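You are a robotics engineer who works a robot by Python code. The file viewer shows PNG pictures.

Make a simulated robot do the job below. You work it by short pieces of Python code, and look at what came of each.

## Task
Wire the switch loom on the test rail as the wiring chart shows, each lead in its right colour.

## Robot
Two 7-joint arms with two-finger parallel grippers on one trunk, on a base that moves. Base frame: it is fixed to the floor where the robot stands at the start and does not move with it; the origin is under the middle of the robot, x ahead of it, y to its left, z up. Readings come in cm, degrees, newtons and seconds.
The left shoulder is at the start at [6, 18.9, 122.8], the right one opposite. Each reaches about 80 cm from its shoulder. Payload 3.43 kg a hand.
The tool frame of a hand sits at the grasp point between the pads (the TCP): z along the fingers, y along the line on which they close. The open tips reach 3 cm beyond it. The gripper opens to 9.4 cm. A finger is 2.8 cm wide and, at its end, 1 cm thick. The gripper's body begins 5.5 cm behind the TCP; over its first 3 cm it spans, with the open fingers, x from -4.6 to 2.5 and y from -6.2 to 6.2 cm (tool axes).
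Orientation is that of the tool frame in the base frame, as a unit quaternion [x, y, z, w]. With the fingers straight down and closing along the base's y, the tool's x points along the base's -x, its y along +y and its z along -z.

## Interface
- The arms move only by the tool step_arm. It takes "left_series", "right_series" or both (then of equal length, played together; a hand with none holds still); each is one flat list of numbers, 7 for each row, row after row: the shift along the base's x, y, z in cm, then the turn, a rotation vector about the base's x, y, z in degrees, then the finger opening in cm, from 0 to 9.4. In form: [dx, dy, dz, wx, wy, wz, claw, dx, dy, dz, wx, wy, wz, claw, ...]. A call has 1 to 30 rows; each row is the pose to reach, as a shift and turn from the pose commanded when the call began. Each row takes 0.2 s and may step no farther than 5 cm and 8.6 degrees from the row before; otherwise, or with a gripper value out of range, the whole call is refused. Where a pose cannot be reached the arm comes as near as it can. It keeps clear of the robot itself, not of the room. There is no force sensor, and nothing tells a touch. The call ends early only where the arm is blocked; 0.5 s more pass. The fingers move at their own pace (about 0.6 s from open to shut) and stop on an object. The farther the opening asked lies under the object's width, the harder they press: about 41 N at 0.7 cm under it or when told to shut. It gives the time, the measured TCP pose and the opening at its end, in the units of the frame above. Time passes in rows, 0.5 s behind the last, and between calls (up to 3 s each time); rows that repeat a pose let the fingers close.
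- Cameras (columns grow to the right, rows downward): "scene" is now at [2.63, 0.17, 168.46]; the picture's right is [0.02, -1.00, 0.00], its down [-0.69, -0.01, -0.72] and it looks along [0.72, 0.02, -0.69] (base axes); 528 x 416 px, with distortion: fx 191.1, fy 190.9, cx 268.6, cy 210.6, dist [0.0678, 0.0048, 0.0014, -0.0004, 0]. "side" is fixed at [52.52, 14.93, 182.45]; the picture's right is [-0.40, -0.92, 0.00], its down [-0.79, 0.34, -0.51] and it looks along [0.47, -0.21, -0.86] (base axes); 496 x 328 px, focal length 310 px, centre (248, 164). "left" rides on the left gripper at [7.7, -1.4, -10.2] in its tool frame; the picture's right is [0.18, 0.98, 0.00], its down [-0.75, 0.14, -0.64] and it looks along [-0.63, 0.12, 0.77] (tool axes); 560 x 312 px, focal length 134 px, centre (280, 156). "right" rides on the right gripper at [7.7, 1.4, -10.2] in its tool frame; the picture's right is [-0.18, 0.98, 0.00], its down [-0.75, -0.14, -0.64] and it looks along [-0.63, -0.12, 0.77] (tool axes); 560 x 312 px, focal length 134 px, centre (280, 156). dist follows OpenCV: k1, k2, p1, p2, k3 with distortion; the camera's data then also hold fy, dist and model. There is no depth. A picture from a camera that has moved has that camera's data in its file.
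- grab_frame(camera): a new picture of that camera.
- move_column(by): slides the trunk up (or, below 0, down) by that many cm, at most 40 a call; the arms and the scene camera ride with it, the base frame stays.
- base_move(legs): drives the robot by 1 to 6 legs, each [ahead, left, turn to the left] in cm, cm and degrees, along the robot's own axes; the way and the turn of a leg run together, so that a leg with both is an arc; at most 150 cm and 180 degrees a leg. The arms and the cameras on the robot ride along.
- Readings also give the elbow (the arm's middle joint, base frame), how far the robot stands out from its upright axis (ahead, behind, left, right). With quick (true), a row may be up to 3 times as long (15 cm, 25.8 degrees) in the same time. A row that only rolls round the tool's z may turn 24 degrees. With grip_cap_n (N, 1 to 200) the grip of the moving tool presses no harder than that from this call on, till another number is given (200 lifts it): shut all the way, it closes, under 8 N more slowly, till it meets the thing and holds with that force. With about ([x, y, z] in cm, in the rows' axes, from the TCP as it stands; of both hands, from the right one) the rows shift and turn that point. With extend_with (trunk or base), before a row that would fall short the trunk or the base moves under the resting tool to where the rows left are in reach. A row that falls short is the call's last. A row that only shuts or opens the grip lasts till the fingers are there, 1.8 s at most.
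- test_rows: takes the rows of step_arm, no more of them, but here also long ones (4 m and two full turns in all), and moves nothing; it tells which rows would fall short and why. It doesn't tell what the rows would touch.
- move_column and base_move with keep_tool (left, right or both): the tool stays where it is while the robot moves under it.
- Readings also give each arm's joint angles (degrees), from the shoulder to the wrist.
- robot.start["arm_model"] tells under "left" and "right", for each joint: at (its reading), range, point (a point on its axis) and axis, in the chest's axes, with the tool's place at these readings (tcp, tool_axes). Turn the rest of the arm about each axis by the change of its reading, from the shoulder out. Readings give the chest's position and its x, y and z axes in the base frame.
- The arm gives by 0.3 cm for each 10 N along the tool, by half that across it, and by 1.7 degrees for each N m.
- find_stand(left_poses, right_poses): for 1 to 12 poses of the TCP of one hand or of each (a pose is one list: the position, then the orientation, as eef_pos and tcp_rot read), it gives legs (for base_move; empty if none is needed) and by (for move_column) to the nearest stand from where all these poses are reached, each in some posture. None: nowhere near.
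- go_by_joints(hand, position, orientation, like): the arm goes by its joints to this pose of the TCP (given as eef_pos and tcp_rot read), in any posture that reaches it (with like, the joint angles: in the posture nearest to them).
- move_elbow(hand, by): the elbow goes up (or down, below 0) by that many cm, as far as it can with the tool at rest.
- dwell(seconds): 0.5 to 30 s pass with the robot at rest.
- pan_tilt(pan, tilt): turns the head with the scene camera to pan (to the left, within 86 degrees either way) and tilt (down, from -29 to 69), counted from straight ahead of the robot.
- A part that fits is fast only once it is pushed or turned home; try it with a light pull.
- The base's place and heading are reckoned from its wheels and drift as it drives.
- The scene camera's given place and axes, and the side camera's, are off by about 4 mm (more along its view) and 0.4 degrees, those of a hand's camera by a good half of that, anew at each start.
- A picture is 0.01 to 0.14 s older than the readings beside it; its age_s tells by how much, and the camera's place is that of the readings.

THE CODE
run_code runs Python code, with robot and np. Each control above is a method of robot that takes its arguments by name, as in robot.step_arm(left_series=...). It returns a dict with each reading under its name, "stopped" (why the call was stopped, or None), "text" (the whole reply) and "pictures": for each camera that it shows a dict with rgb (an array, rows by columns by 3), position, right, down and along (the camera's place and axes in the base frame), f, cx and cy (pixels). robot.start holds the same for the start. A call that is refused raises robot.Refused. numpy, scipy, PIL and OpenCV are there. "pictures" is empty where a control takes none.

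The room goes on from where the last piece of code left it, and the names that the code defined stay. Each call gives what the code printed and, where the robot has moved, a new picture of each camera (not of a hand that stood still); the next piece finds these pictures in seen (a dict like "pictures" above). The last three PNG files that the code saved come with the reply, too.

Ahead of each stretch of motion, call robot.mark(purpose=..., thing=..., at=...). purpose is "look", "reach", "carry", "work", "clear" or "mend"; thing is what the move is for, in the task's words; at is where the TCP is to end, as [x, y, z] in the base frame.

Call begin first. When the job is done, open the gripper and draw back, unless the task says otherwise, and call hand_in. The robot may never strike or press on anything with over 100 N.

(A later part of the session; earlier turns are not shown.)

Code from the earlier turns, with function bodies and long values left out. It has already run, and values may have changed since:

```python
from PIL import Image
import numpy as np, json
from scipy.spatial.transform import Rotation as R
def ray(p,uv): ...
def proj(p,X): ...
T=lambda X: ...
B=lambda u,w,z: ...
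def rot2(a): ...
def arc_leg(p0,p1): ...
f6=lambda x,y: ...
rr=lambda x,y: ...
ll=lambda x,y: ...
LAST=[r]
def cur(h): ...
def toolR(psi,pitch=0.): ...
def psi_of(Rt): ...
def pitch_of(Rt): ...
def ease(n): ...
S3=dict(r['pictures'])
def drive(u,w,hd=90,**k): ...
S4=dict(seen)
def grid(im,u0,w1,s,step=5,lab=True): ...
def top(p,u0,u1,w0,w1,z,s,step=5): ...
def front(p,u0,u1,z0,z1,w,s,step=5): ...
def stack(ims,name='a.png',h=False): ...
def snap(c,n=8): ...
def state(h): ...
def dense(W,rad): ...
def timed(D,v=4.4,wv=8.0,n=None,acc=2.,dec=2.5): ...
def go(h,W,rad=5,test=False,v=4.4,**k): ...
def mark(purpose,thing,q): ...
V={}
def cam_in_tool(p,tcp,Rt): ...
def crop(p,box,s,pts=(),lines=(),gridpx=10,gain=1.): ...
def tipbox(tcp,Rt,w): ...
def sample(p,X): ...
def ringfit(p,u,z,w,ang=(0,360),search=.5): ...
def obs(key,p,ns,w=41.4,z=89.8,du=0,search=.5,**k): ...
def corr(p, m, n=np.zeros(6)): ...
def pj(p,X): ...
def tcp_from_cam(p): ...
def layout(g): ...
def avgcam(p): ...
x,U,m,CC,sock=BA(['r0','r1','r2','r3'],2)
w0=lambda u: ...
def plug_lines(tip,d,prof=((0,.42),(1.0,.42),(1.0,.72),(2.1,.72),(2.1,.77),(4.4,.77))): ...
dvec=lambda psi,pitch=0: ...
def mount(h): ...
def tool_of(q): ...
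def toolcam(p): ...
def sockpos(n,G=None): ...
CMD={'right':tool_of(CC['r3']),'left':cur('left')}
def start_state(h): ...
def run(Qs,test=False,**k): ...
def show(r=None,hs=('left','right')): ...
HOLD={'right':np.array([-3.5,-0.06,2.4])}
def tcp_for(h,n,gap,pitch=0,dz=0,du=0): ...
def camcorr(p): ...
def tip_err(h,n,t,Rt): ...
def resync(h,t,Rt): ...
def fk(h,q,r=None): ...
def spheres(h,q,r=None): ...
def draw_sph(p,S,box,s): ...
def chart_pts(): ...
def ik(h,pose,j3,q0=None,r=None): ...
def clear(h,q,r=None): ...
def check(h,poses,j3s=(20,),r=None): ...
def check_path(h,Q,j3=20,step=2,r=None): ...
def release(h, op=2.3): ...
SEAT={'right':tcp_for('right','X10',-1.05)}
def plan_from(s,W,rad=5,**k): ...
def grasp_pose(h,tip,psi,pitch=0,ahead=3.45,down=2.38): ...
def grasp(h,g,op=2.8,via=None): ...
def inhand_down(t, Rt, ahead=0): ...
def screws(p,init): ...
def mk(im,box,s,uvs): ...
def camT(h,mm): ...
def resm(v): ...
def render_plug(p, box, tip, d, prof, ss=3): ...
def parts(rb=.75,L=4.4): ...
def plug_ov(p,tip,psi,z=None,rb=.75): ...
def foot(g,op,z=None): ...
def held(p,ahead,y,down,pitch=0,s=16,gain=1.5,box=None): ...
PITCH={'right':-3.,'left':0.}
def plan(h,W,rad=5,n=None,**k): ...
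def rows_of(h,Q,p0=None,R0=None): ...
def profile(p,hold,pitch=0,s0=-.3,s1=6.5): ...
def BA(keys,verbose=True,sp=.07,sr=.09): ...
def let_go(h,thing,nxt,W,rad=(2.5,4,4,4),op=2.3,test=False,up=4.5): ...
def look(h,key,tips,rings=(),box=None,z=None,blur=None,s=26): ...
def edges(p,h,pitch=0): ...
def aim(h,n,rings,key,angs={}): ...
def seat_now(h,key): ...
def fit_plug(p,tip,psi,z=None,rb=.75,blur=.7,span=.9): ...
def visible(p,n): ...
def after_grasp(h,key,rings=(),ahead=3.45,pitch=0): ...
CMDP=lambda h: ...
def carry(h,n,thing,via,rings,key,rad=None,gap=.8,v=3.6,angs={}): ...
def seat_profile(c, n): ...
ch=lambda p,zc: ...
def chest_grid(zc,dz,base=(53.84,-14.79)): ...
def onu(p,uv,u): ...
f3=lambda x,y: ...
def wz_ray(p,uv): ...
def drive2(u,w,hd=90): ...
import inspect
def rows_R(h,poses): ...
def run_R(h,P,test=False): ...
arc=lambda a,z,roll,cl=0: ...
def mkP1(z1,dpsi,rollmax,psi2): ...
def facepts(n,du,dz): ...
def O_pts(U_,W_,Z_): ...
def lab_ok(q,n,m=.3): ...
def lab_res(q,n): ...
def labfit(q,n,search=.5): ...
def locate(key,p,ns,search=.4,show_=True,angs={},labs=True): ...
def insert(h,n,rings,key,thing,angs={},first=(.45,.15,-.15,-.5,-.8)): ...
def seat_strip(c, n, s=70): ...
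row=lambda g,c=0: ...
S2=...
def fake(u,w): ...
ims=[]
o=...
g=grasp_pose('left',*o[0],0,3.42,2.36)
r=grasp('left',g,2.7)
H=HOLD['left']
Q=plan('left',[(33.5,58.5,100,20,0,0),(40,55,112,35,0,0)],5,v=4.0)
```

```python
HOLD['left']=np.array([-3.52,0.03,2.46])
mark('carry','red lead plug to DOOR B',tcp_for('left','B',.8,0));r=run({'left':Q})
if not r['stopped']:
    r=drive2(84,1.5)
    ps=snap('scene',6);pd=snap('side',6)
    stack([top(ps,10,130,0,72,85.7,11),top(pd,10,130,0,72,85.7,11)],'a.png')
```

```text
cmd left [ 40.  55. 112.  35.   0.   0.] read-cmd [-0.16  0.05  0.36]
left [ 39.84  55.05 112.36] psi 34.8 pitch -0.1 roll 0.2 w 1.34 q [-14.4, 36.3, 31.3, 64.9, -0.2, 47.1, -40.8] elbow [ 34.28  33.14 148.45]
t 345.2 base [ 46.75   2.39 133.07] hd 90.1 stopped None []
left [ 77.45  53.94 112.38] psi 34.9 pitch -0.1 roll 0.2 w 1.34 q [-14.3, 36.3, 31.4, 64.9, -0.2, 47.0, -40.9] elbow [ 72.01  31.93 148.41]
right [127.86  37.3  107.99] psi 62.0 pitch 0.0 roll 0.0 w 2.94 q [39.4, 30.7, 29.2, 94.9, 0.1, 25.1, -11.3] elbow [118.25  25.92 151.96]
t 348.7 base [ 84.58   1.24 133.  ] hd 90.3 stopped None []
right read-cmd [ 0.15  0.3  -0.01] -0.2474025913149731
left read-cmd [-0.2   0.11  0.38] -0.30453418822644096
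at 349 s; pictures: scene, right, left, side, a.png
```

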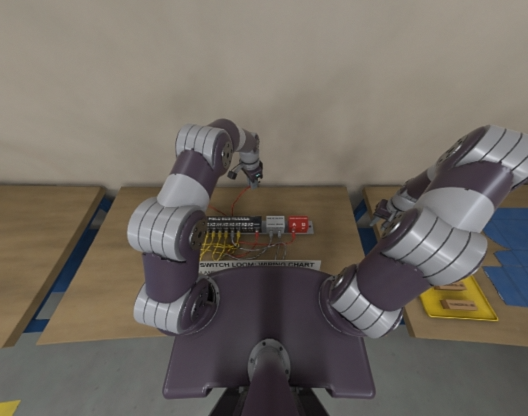

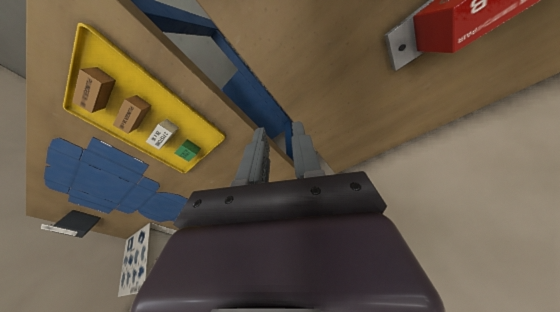

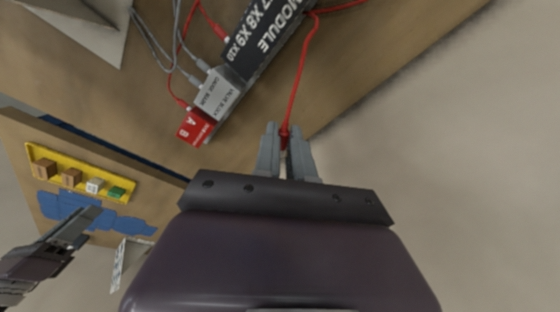

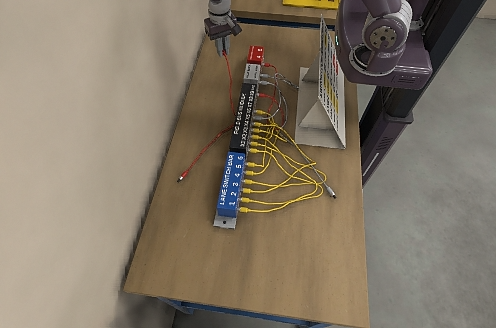

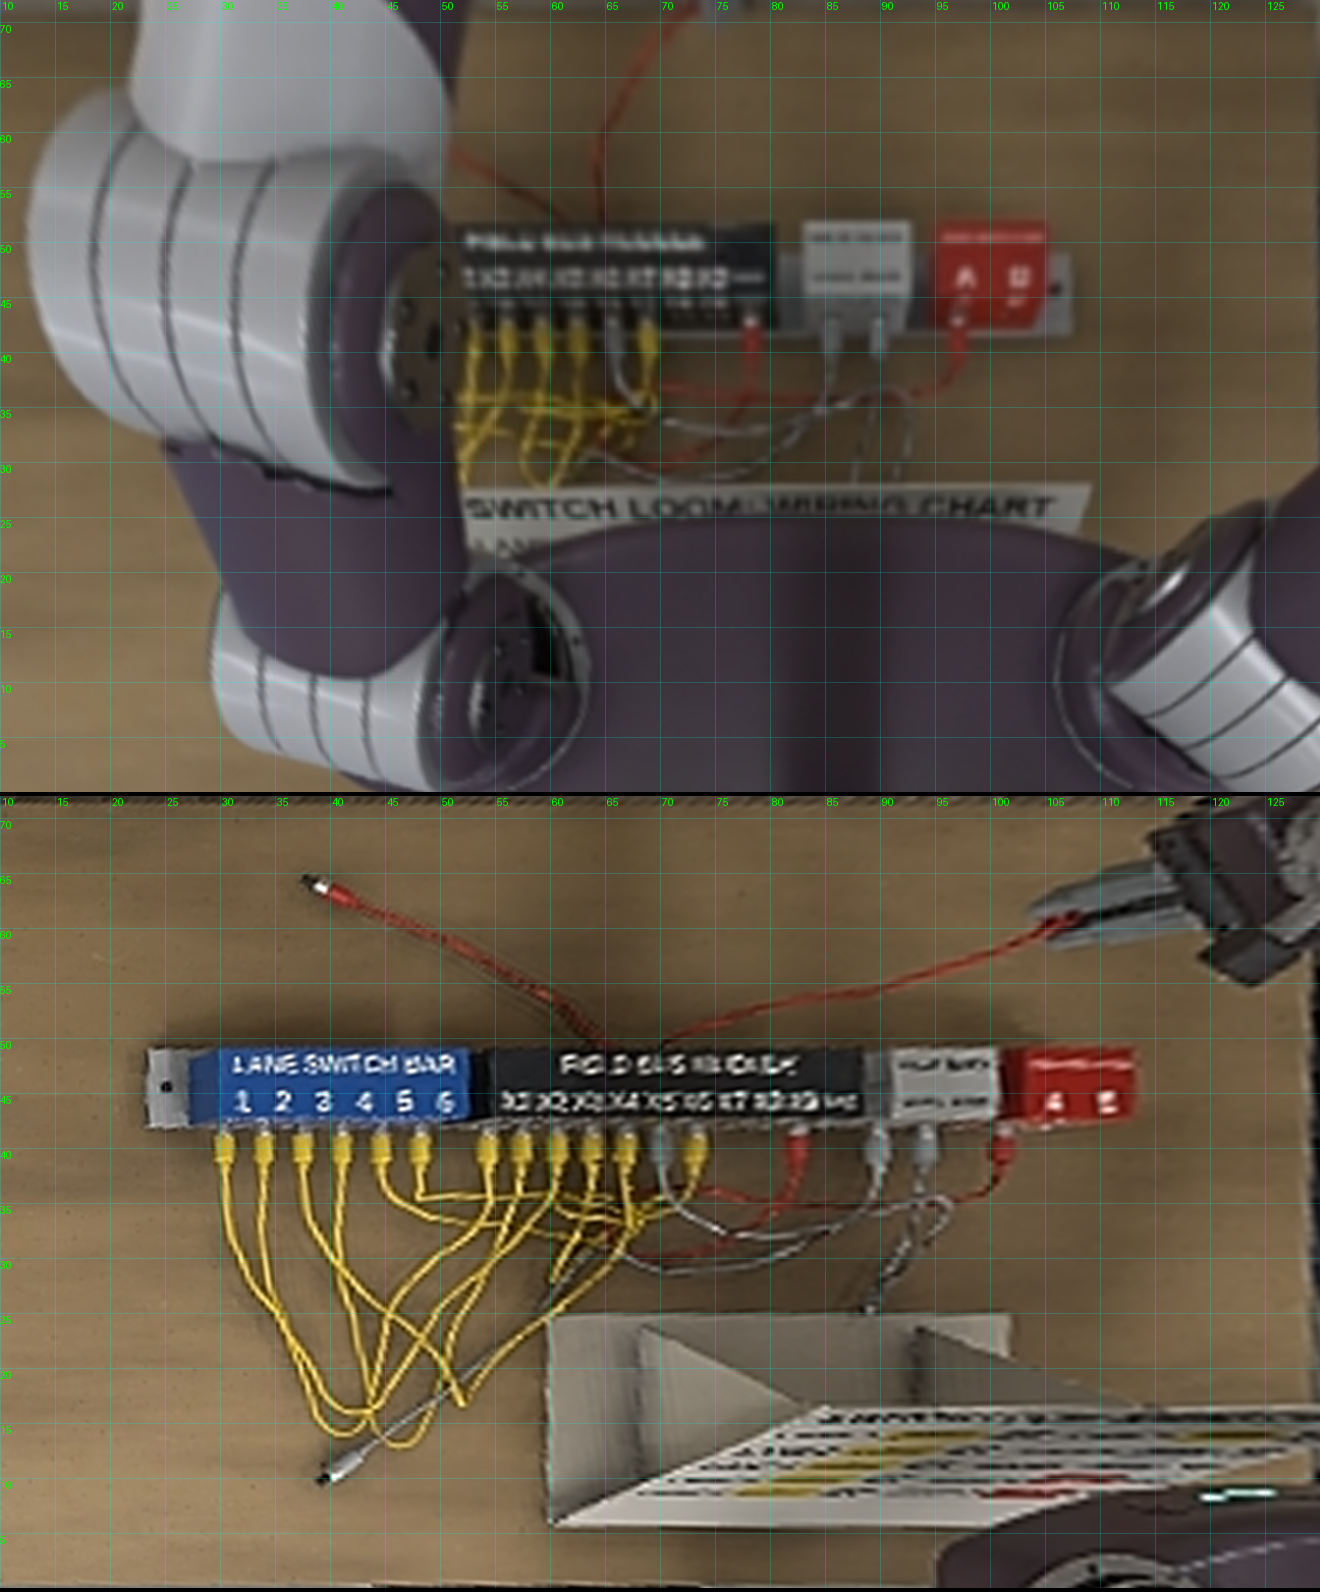

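```python
pl=snap('left',20);pr=snap('right',20)
stack([top(camcorr(pl),70,110,34,52,89.46,30,1),top(camcorr(pl),70,110,38,56,93.15,30,1),top(CC['r27b'],70,110,34,46,89.46,30,1)],'a.png')
stack([top(camcorr(pr),98,112,38,52,85.7,40,1),top(CC['r23'],98,112,38,52,85.7,40,1)],'b.png',h=True)
print(T(sockpos('B')),T(sockpos('A')),T(sockpos('X10')))
```

```text
[101.06  42.14  89.46] [96.48 42.1  89.46] [78.49 41.95 89.46]
at 349 s; pictures: a.png, b.png
```

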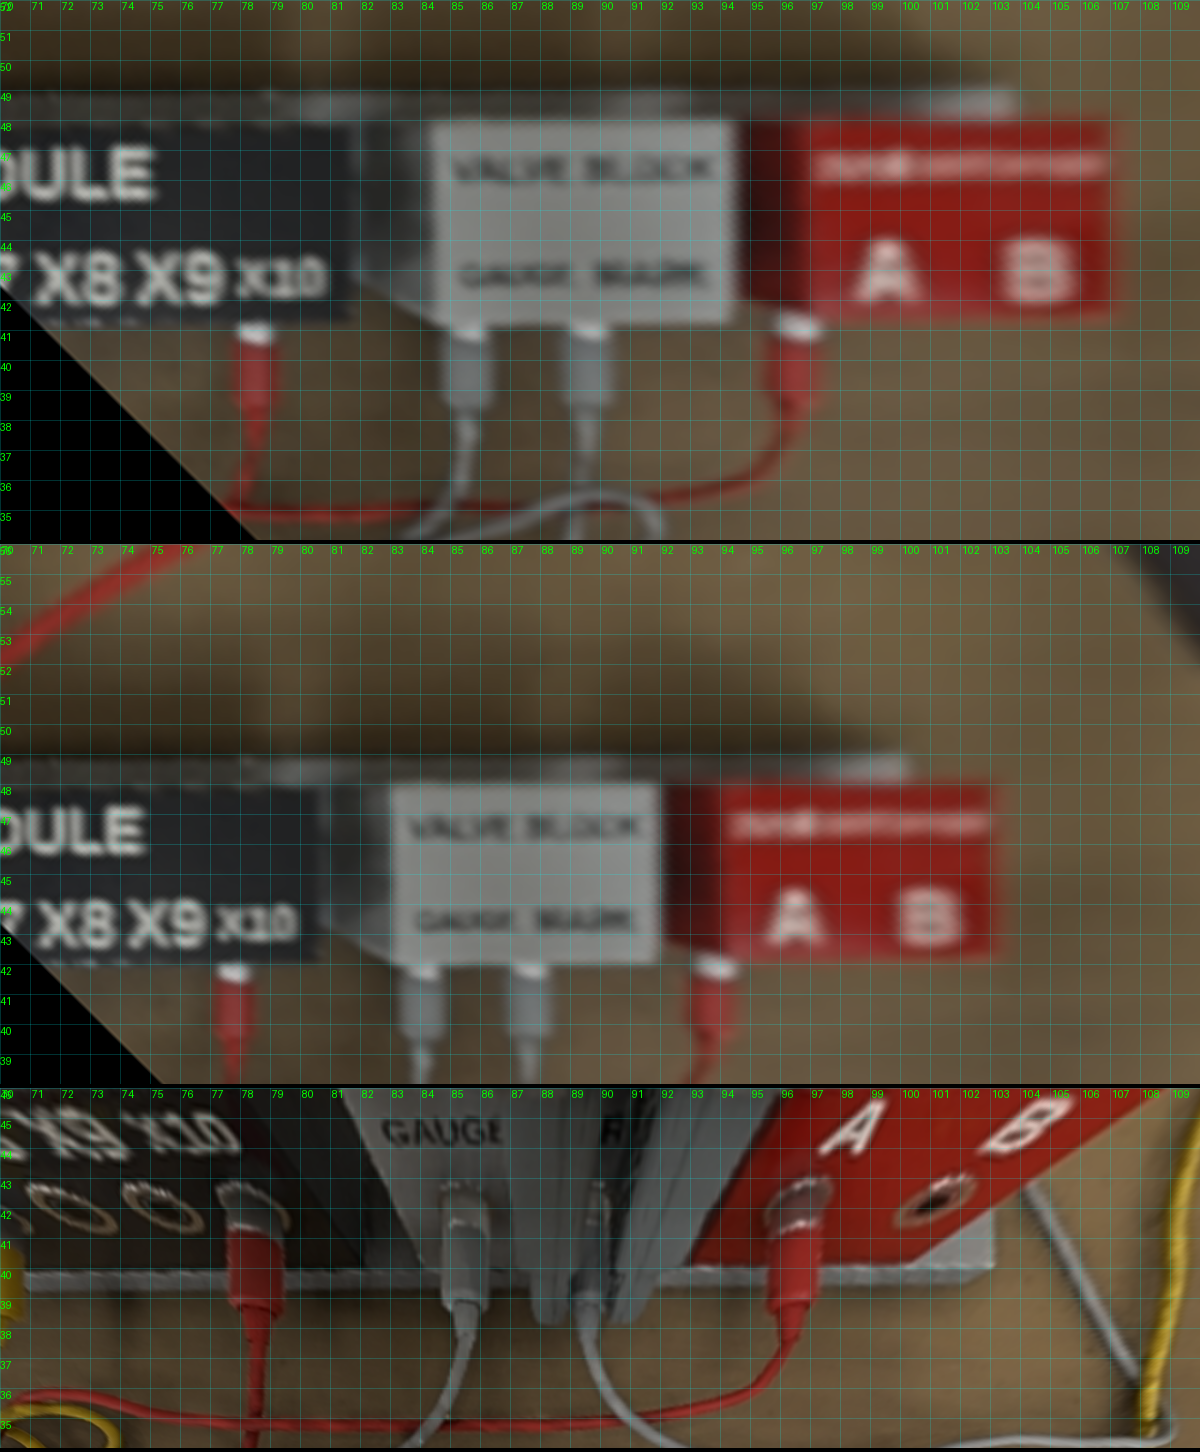

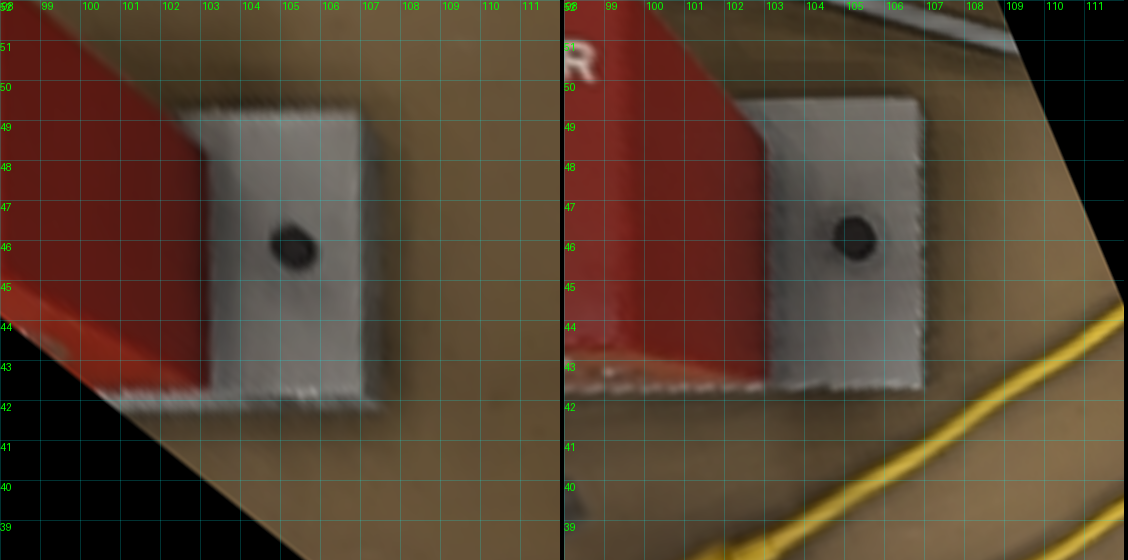

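```python
t,Rt=tool_of(camcorr(pl));print(T(t)-T(CMD['left'][0]),(Rt*CMD['left'][1].inv()).as_rotvec(degrees=True))
Rm=R.concatenate([Rt,cur('left')[1]]).mean();CMD['left']=(t,Rm)
res=carry('left','B','red lead plug to DOOR B',[(97,51.5,108,55,0,0),(101,37,102,86,0,0)],['X8','X9'],'l67',rad=[5,4,1.2],gap=1.0,v=3.8)
pl=V['l67'];pd=snap('side',6)
stack([Image.fromarray(pl['rgb']).resize((1120,624),Image.LANCZOS),top(pd,40,120,30,70,85.7,14)],'b.png')
```

```text
[-0.23  0.18  0.3 ] [ 0.29  0.05 -0.34]
14 rows
clear/err [(26.0, 12, 0.0), (23.9, 23, 0.0), (17.8, 23, 0.0), (6.6, 23, 0.0), (8.6, 23, 0.0), (9.2, 23, 0.0)]
TEST every row is in reach
cmd left [101.13  37.62  91.92  90.48   0.     0.  ] read-cmd [ 0.04 -0.13 -0.  ]
left [101.17  37.49  91.92] psi 90.4 pitch 0.1 roll 0.1 w 1.34 q [-49.7, 64.5, 33.7, 51.5, -0.3, 30.0, 50.2] elbow [ 88.29  26.77 133.87]
t 351.9 base [ 84.57   1.24 133.  ] hd 90.3 stopped None []
   X8 [-0.19 -0.2 ] 0.83;   X9 [-0.12 -0.17] 0.82; lab X6 [-0.07 -0.23] 0.95; lab X7 [ 0.  -0.2] 0.92; lab X8 [-0.02 -0.19] 0.93; lab X9 [-0.05 -0.15] 0.91; lab X10 [-0.   -0.15] 0.92;
 l67 tool [101.24  37.49  92.13] psi 90.33 pitch 0.08 minus cmd [ 0.11 -0.12  0.2 ] n 5 res 1.3
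tip-socket [ 0.12 -1.12  0.21]
edges: nut/body 2.34 rear 4.09
at 353 s; pictures: scene, left, side, a.png, b.png
```

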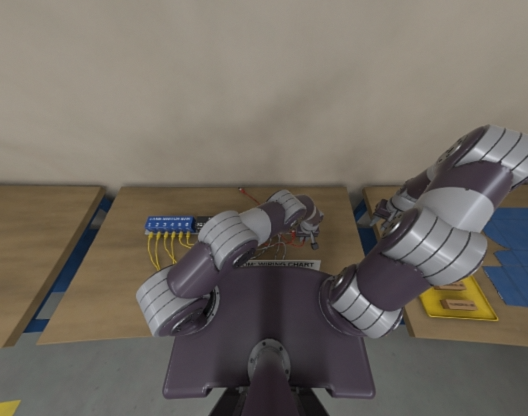

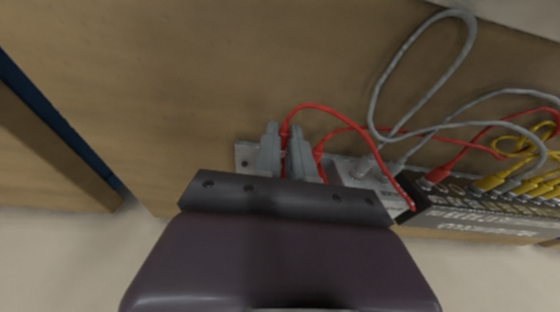

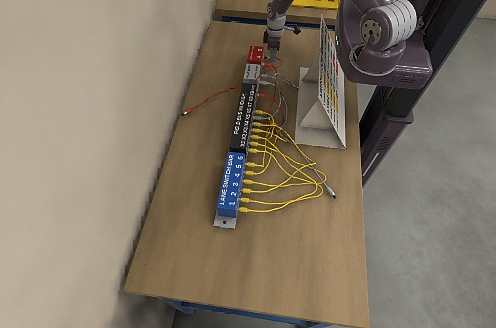

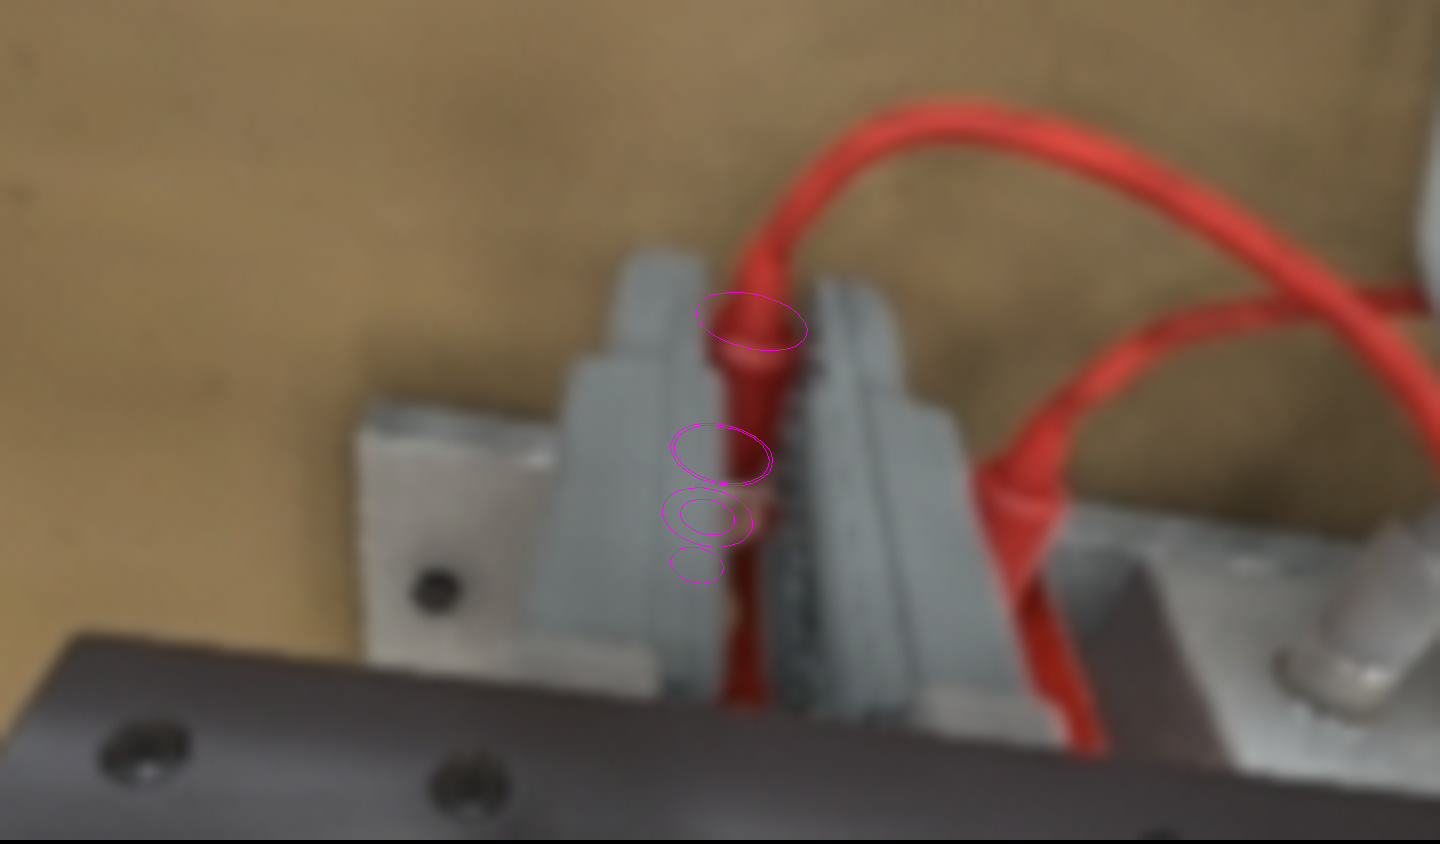

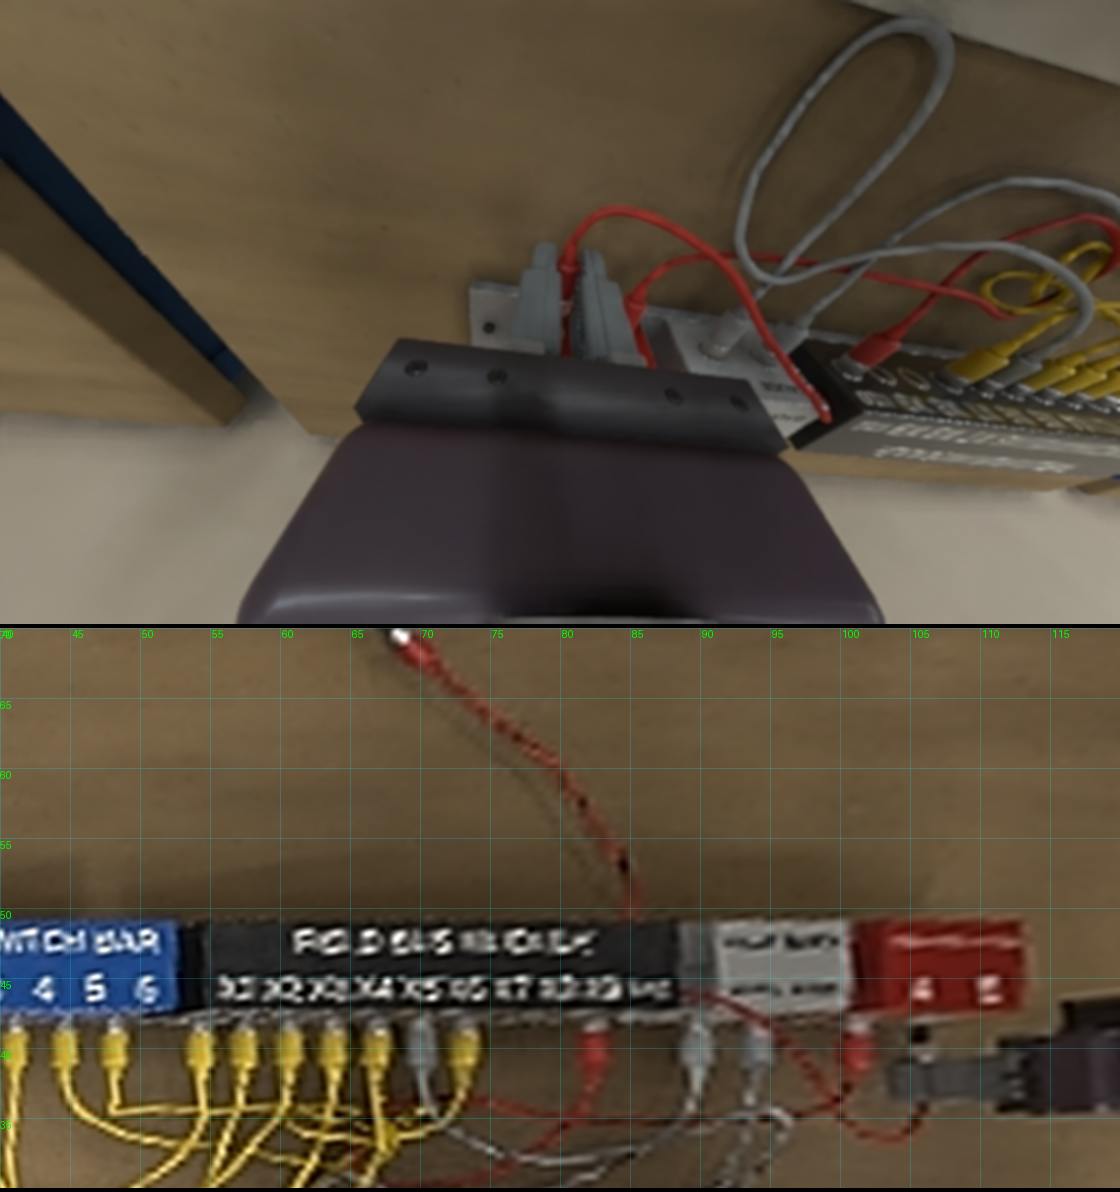

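```python
Q=plan('left',[(103,35.8,95,90.5,0,0),(112.5,30,97,90.5,0,0)],2.5,v=2.6);check_path('left',Q,25,2)
tt=run({'left':Q},test=True)
if 'every row' in tt['text']:
    mark('mend','red lead',Q[-1]);r=run({'left':Q})
    pl=snap('left',10);pd=snap('side',8)
    stack([Image.fromarray(pl['rgb']).resize((1120,624),Image.LANCZOS),top(pd,50,130,28,72,85.7,14)],'b.png')
```

```text
clear/err [(8.5, 23, 0.0), (5.6, 23, 0.0), (5.9, 23, 0.0), (8.1, 23, 0.0), (8.4, 23, 0.0)]
TEST every row is in reach
cmd left [112.5  30.   97.   90.5   0.    0. ] read-cmd [ 0.04 -0.   -0.3 ]
left [112.54  30.    96.7 ] psi 90.4 pitch 0.2 roll 0.0 w 1.34 q [-64.4, 68.9, 23.8, 43.7, -0.3, 43.5, 64.8] elbow [ 93.15  20.64 134.55]
t 354.7 base [ 84.57   1.24 133.  ] hd 90.3 stopped None []
at 355 s; pictures: scene, left, side, b.png
```

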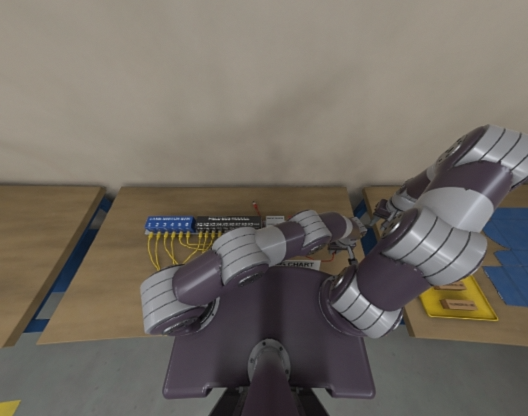

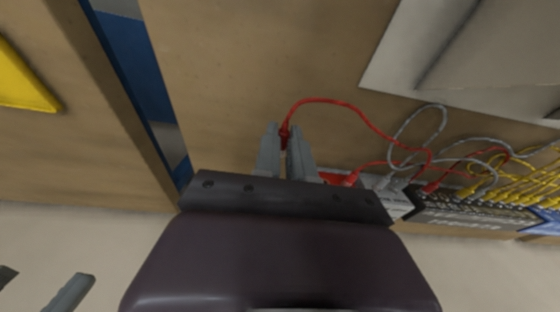

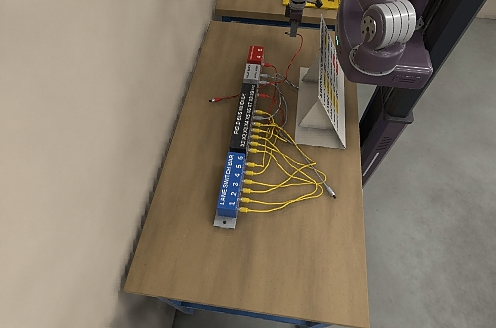

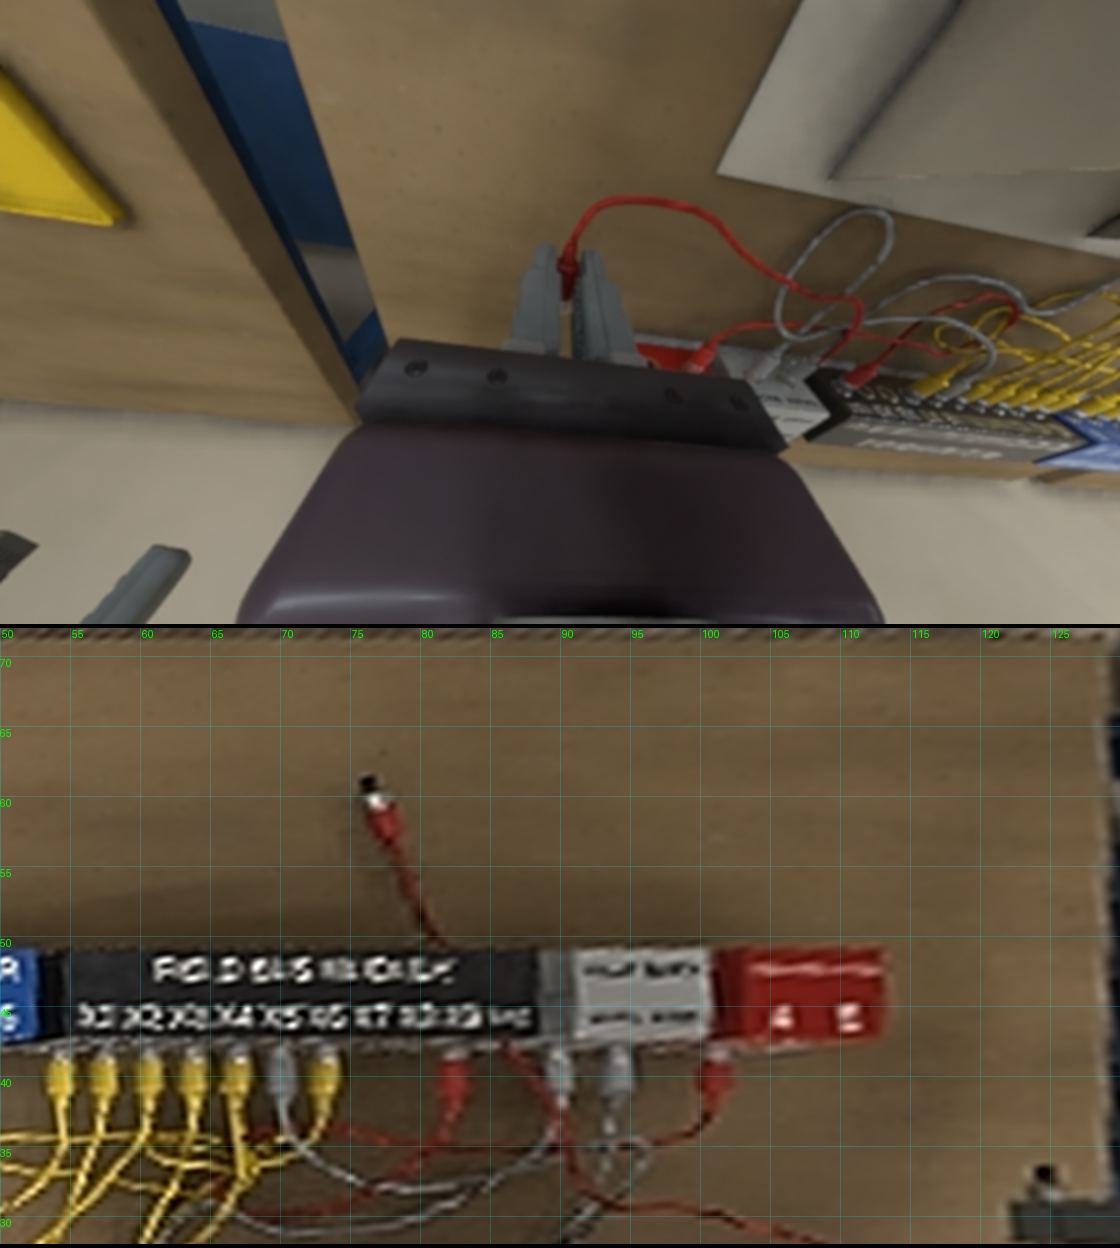

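```python
mark('carry','red lead plug to DOOR B',tcp_for('left','B',.8,0))
r=go('left',[(108,36.3,92.6,90.5,0,0)],2,v=2.4)
t,Rt=locate('l68',snap('left',14),['B']);edges(V['l68'],'left',0);print(T(cur('left')[0])-T(t))
pd=snap('side',6)
stack([crop(V['l68'],(210,100,420,215),6,gridpx=0,gain=1.3),top(pd,50,130,28,72,85.7,14)],'b.png')
```

```text
6 rows
cmd left [108.   36.3  92.6  90.5   0.    0. ] read-cmd [-0.17  0.22 -0.3 ]
left [107.83  36.52  92.3 ] psi 90.4 pitch 0.2 roll 0.0 w 1.34 q [-55.7, 75.9, 22.9, 40.1, -0.3, 40.9, 56.1] elbow [ 90.86  24.78 131.2 ]
t 356.5 base [ 84.57   1.24 133.  ] hd 90.3 stopped None []
   B [-0.05  0.03] 0.87; lab X8 [ 0.11 -0.13] 0.91; lab X9 [-0.   -0.02] 0.88; lab X10 [-0.   -0.06] 0.93; lab GAUGE [ 0.21 -0.01] 0.92; lab MARK [0.01 0.  ] 0.94;
 l68 tool [107.97  36.46  92.41] psi 90.39 pitch 0.21 minus cmd [-0.03  0.16 -0.19] n 5 res 3.7
edges: nut/body 2.33 rear 4.09
[-0.14  0.07 -0.11]
at 357 s; pictures: scene, left, side, b.png
```

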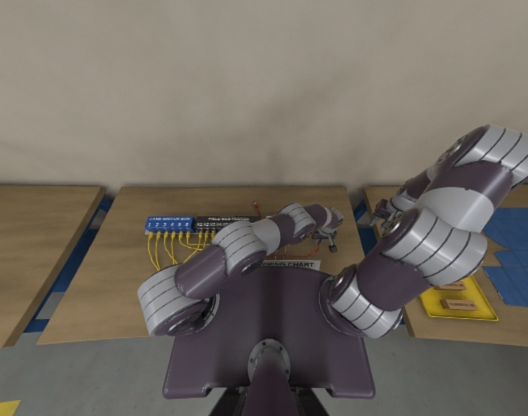

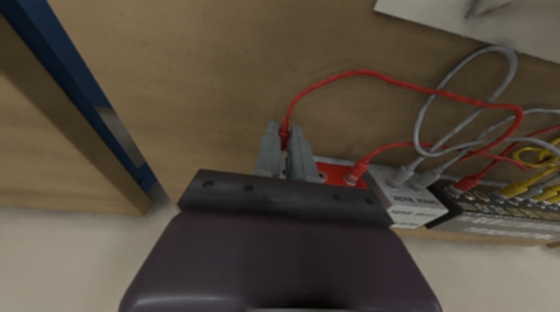

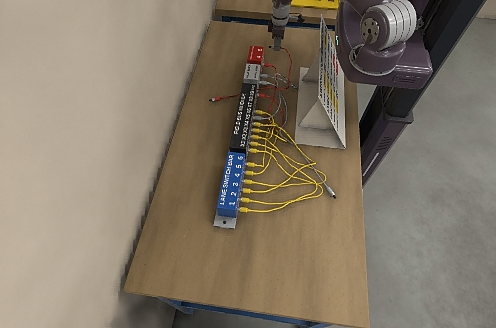

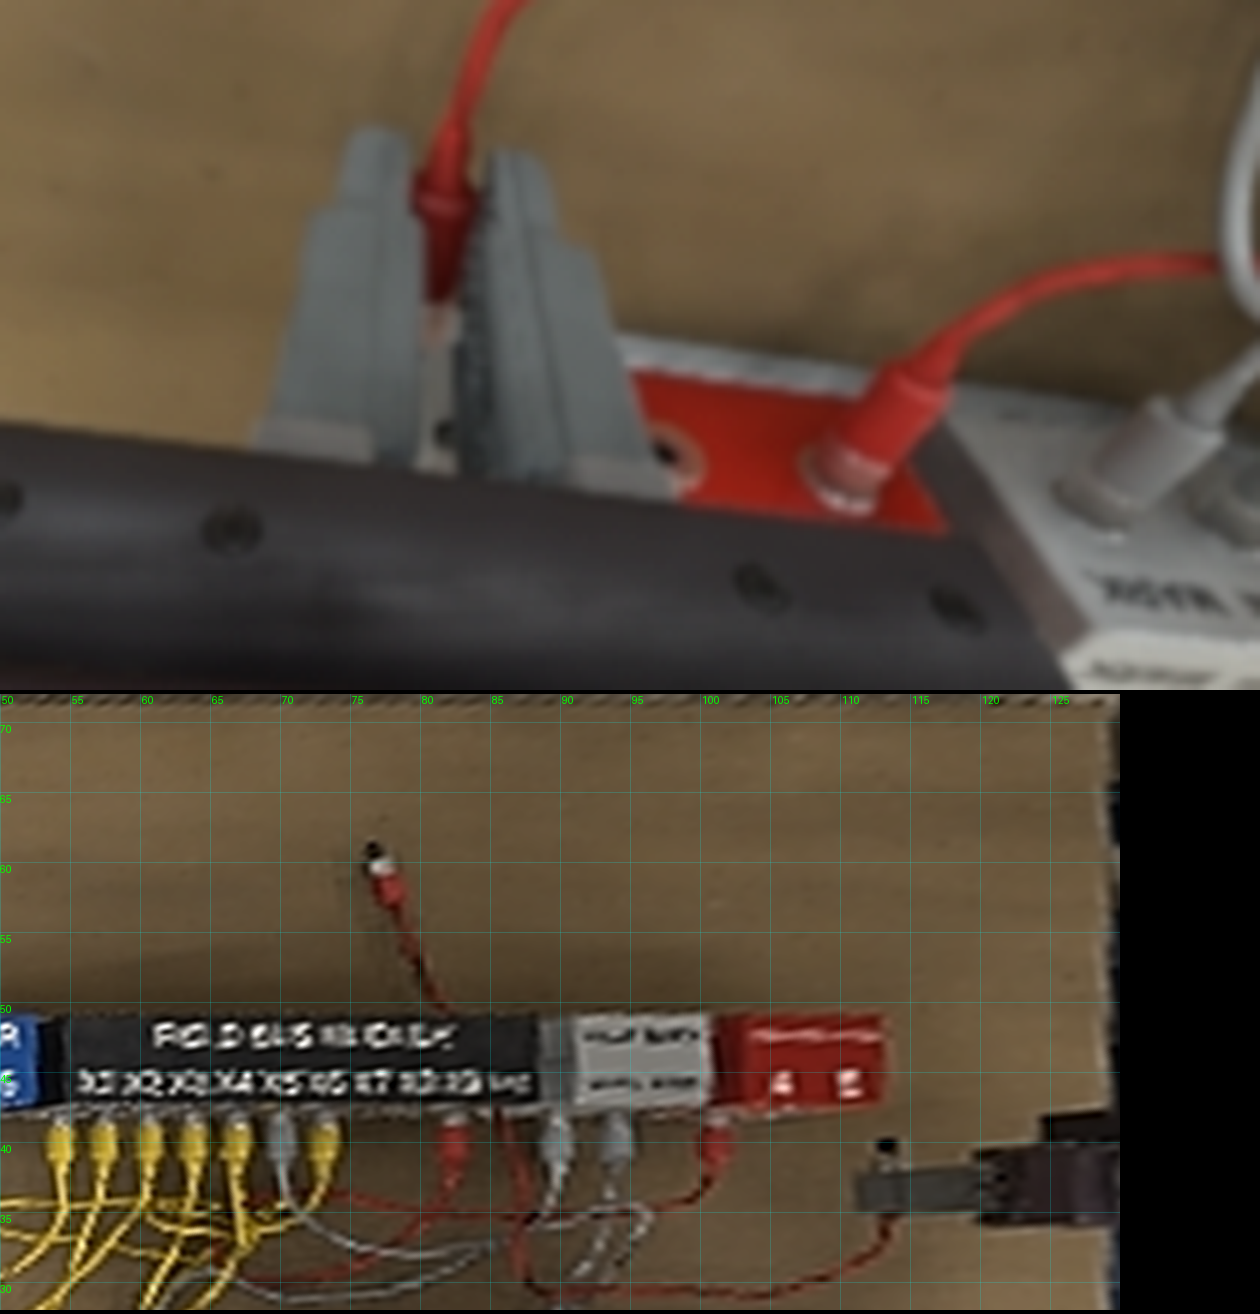

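```python
q_=CC['l68'];s=T(sockpos('B'));print(ringfit(q_,s[0],s[2],s[1],search=.4,ang=(110,270)))
for k in ('r13b','r27b','l21b'):
    print(k,ringfit(CC[k],s[0],s[2],s[1],search=.4,ang=(110,270))[0]-s[[0,2]])
t,Rt=locate('l68',V['l68'],['B'],angs={'B':(110,270)});resync('left',t,Rt)
r=go('left',[tuple(tcp_for('left','B',1.3,0)+[1.,0,0,0,0])+(0,),tuple(tcp_for('left','B',.7,0))+(0,)],.8,v=2.2)
t,Rt=locate('l69',snap('left',14),[]);print(tip_err('left','B',t,Rt));print('read-est',T(cur('left')[0])-T(t))
stack([front(CC[k],82,108,84,94,42.1,45,1) for k in ('r13b','l68','l69')])
```

```text
(array([101.17,  89.48]), np.float64(0.20786549620761388))
r13b [-0.09 -0.01]
r27b [0.11 0.06]
l21b [0.09 0.07]
   B [0.04 0.01] 0.21; lab X8 [ 0.11 -0.13] 0.91; lab X9 [-0.   -0.02] 0.88; lab X10 [-0.   -0.06] 0.93; lab GAUGE [ 0.21 -0.01] 0.92; lab MARK [0.01 0.  ] 0.94;
 l68 tool [107.84  36.51  92.34] psi 90.38 pitch 0.21 minus cmd [-0.16  0.21 -0.26] n 6 res 3.5
6 rows
cmd left [101.13  37.92  91.92  90.48   0.     0.  ] read-cmd [ 0.04 -0.01 -0.19]
left [101.17  37.91  91.73] psi 90.4 pitch 0.1 roll 0.1 w 1.34 q [-49.6, 65.3, 32.8, 51.3, -0.3, 30.4, 50.0] elbow [ 88.12  26.92 134.09]
t 358.1 base [ 84.57   1.24 133.  ] hd 90.3 stopped None []
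 lab X6 [ 0.06 -0.18] 0.94; lab X7 [ 0.14 -0.15] 0.92; lab X8 [ 0.11 -0.15] 0.92; lab X9 [ 0.06 -0.11] 0.90; lab X10 [ 0.05 -0.11] 0.92; lab GAUGE [ 0.23 -0.1 ] 0.89;
 l69 tool [100.98  37.91  91.91] psi 90.38 pitch 0.06 minus cmd [-0.15 -0.01 -0.02] n 6 res 2.3
[-0.15 -0.7  -0.01]
read-est [ 0.19 -0.   -0.18]
at 358 s; pictures: scene, left, side, a.png
```

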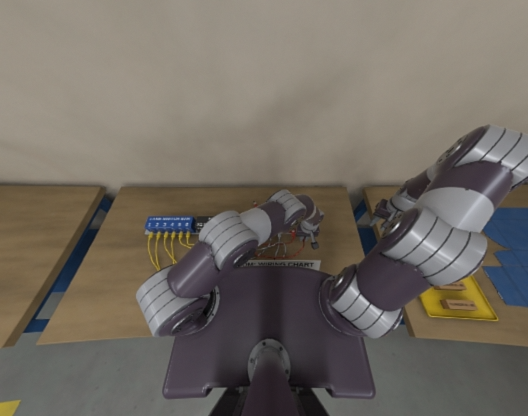

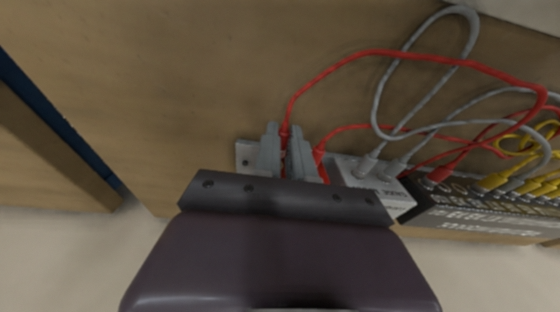

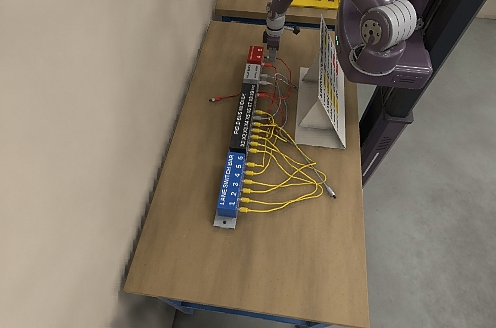

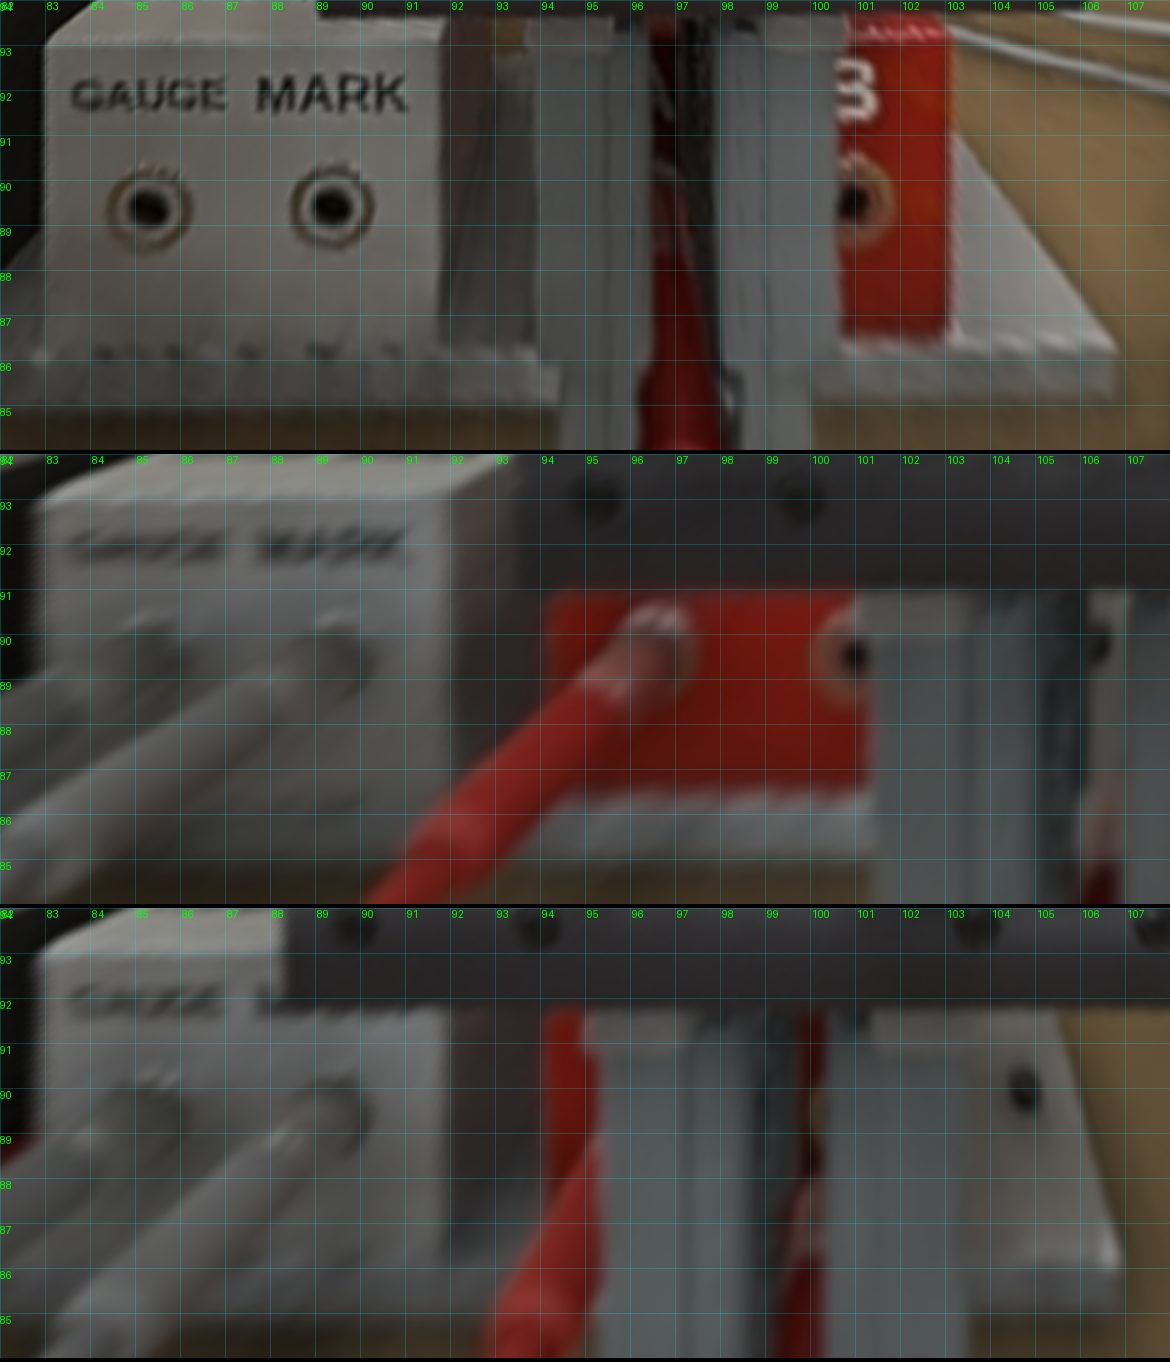

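```python
for k in ('l67','l68','l69'):
    t0,R0=tool_of(camcorr(V[k]));print(k,'camcorr',T(t0),'psi %.2f pitch %.2f roll %.2f'%(psi_of(R0),pitch_of(R0),np.degrees(np.arcsin(R0.as_matrix()[2,1]))),'reading',T(V[k]['tcp']),'from cam',T(tcp_from_cam(V[k])[0]))
def blob(p,X,rad=5):
    u,v=proj(p,X);I=np.asarray(p['rgb']).astype(float).mean(-1)
    for it in range(3):
        i0,j0=int(round(v)),int(round(u));S_=I[i0-rad:i0+rad+1,j0-rad:j0+rad+1];wt=np.clip(np.percentile(S_,60)-S_-15,0,None)**2
        yy,xx=np.mgrid[i0-rad:i0+rad+1,j0-rad:j0+rad+1];u,v=(wt*xx).sum()/wt.sum(),(wt*yy).sum()/wt.sum()
    return np.array([u,v])
pr=snap('right',20);V['r69']=pr
rays=[]
for k,c in [('r22',CC['r22']),('r23',CC['r23']),('r69',camcorr(pr)),('l67',camcorr(V['l67'])),('l69',camcorr(V['l69']))]:
    try:
        X=B(105.2,45.8,86.3);uv=blob(c,X);d=ray(c,*uv) if len(inspect.signature(ray).parameters)==3 else ray(c,uv)
        print(k,uv,[T(c['position']+d*((z-c['position'][2])/d[2]))[:2].round(2) for z in (86.0,86.3,86.6)])
    except Exception as e: print(k,e)
```

```text
l67 camcorr [101.08  37.56  91.92] psi 90.35 pitch 0.08 roll 0.09 reading [101.17  37.49  91.92] from cam [100.99  37.63  91.92]
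l68 camcorr [107.86  36.54  92.33] psi 90.41 pitch 0.21 roll 0.03 reading [107.83  36.52  92.3 ] from cam [107.89  36.56  92.36]
l69 camcorr [101.13  37.91  91.82] psi 90.40 pitch 0.06 roll 0.16 reading [101.17  37.91  91.73] from cam [101.09  37.91  91.9 ]
r22 tuple index out of range
r23 tuple index out of range
r69 tuple index out of range
l67 tuple index out of range
l69 tuple index out of range
at 358 s; pictures: none, as the robot has not moved
```

```python
def insert(h,n,rings,key,thing,angs={},first=(.4,.15,-.15,-.45,-.75),deep=1.8):
    pt=PITCH[h];mark('work',thing,tcp_for(h,n,-1.05,pt))
    row=lambda g:np.r_[tcp_for(h,n,g,pt),0]
    run({h:np.array([row(g) for g in first])})
    t,Rt=locate(key+'a',snap(h,6),rings,show_=False,angs=angs);e=tip_err(h,n,t,Rt);print('tip-socket',e)
    if e[1]<0.28: print('NOT ENTERED');return False
    run({h:np.array([row(g) for g in (-1.2,-1.55,-deep,-deep,-1.25,-.8)])})
    t,Rt=locate(key+'b',snap(h,20),rings,show_=False,angs=angs);e=tip_err(h,n,t,Rt);print('tip-socket after pull',e)
    SEAT[h]=tcp_for(h,n,-e[1],pt)
    return e
CMD['left']=(B(101.05,37.91,91.88),CMD['left'][1]);HOLD['left']=np.array([-3.5,0.03,2.46])
e=insert('left','B',[],'l70','red lead plug in DOOR B')
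H=HOLD['left'];k='l70b' if e is not False else 'l70a'
stack([held(V[k],-H[0],H[1],H[2],0,s=8,box=(190,90,370,195))])
stack([seat_strip(CC[k_],n,100) for k_,n in [(k,'B'),(k,'A'),(k,'MARK'),(k,'GAUGE'),(k,'X10'),('l68','A')]],'b.png',h=True)
```

```text
cmd left [101.12  39.39  91.92  90.48  -0.     0.  ] read-cmd [ 0.15 -0.37  0.1 ]
left [101.26  39.01  92.02] psi 90.4 pitch -0.2 roll 0.3 w 1.34 q [-48.5, 67.4, 30.7, 49.1, 0.0, 33.0, 48.8] elbow [ 87.9   27.2  133.57]
t 359.4 base [ 84.57   1.23 133.04] hd 90.3 stopped None []

 l70a tool [101.13  38.95  92.08] psi 90.42 pitch -0.19 minus cmd [ 0.01 -0.44  0.16] n 5 res 3.0
tip-socket [-0.01  0.3   0.15]
cmd left [101.12  39.44  91.92  90.48  -0.     0.  ] read-cmd [0.27 0.14 0.06]
left [101.39  39.57  91.98] psi 90.7 pitch 0.3 roll 0.1 w 1.34 q [-48.4, 67.8, 30.4, 48.7, -0.6, 33.0, 49.4] elbow [ 87.94  27.33 133.29]
t 360.8 base [ 84.56   1.27 132.91] hd 90.3 stopped None []

 l70b tool [101.16  39.48  92.08] psi 90.63 pitch 0.26 minus cmd [0.04 0.04 0.15] n 5 res 4.1
tip-socket after pull [0.01 0.86 0.17]
at 361 s; pictures: scene, left, side, a.png, b.png
```

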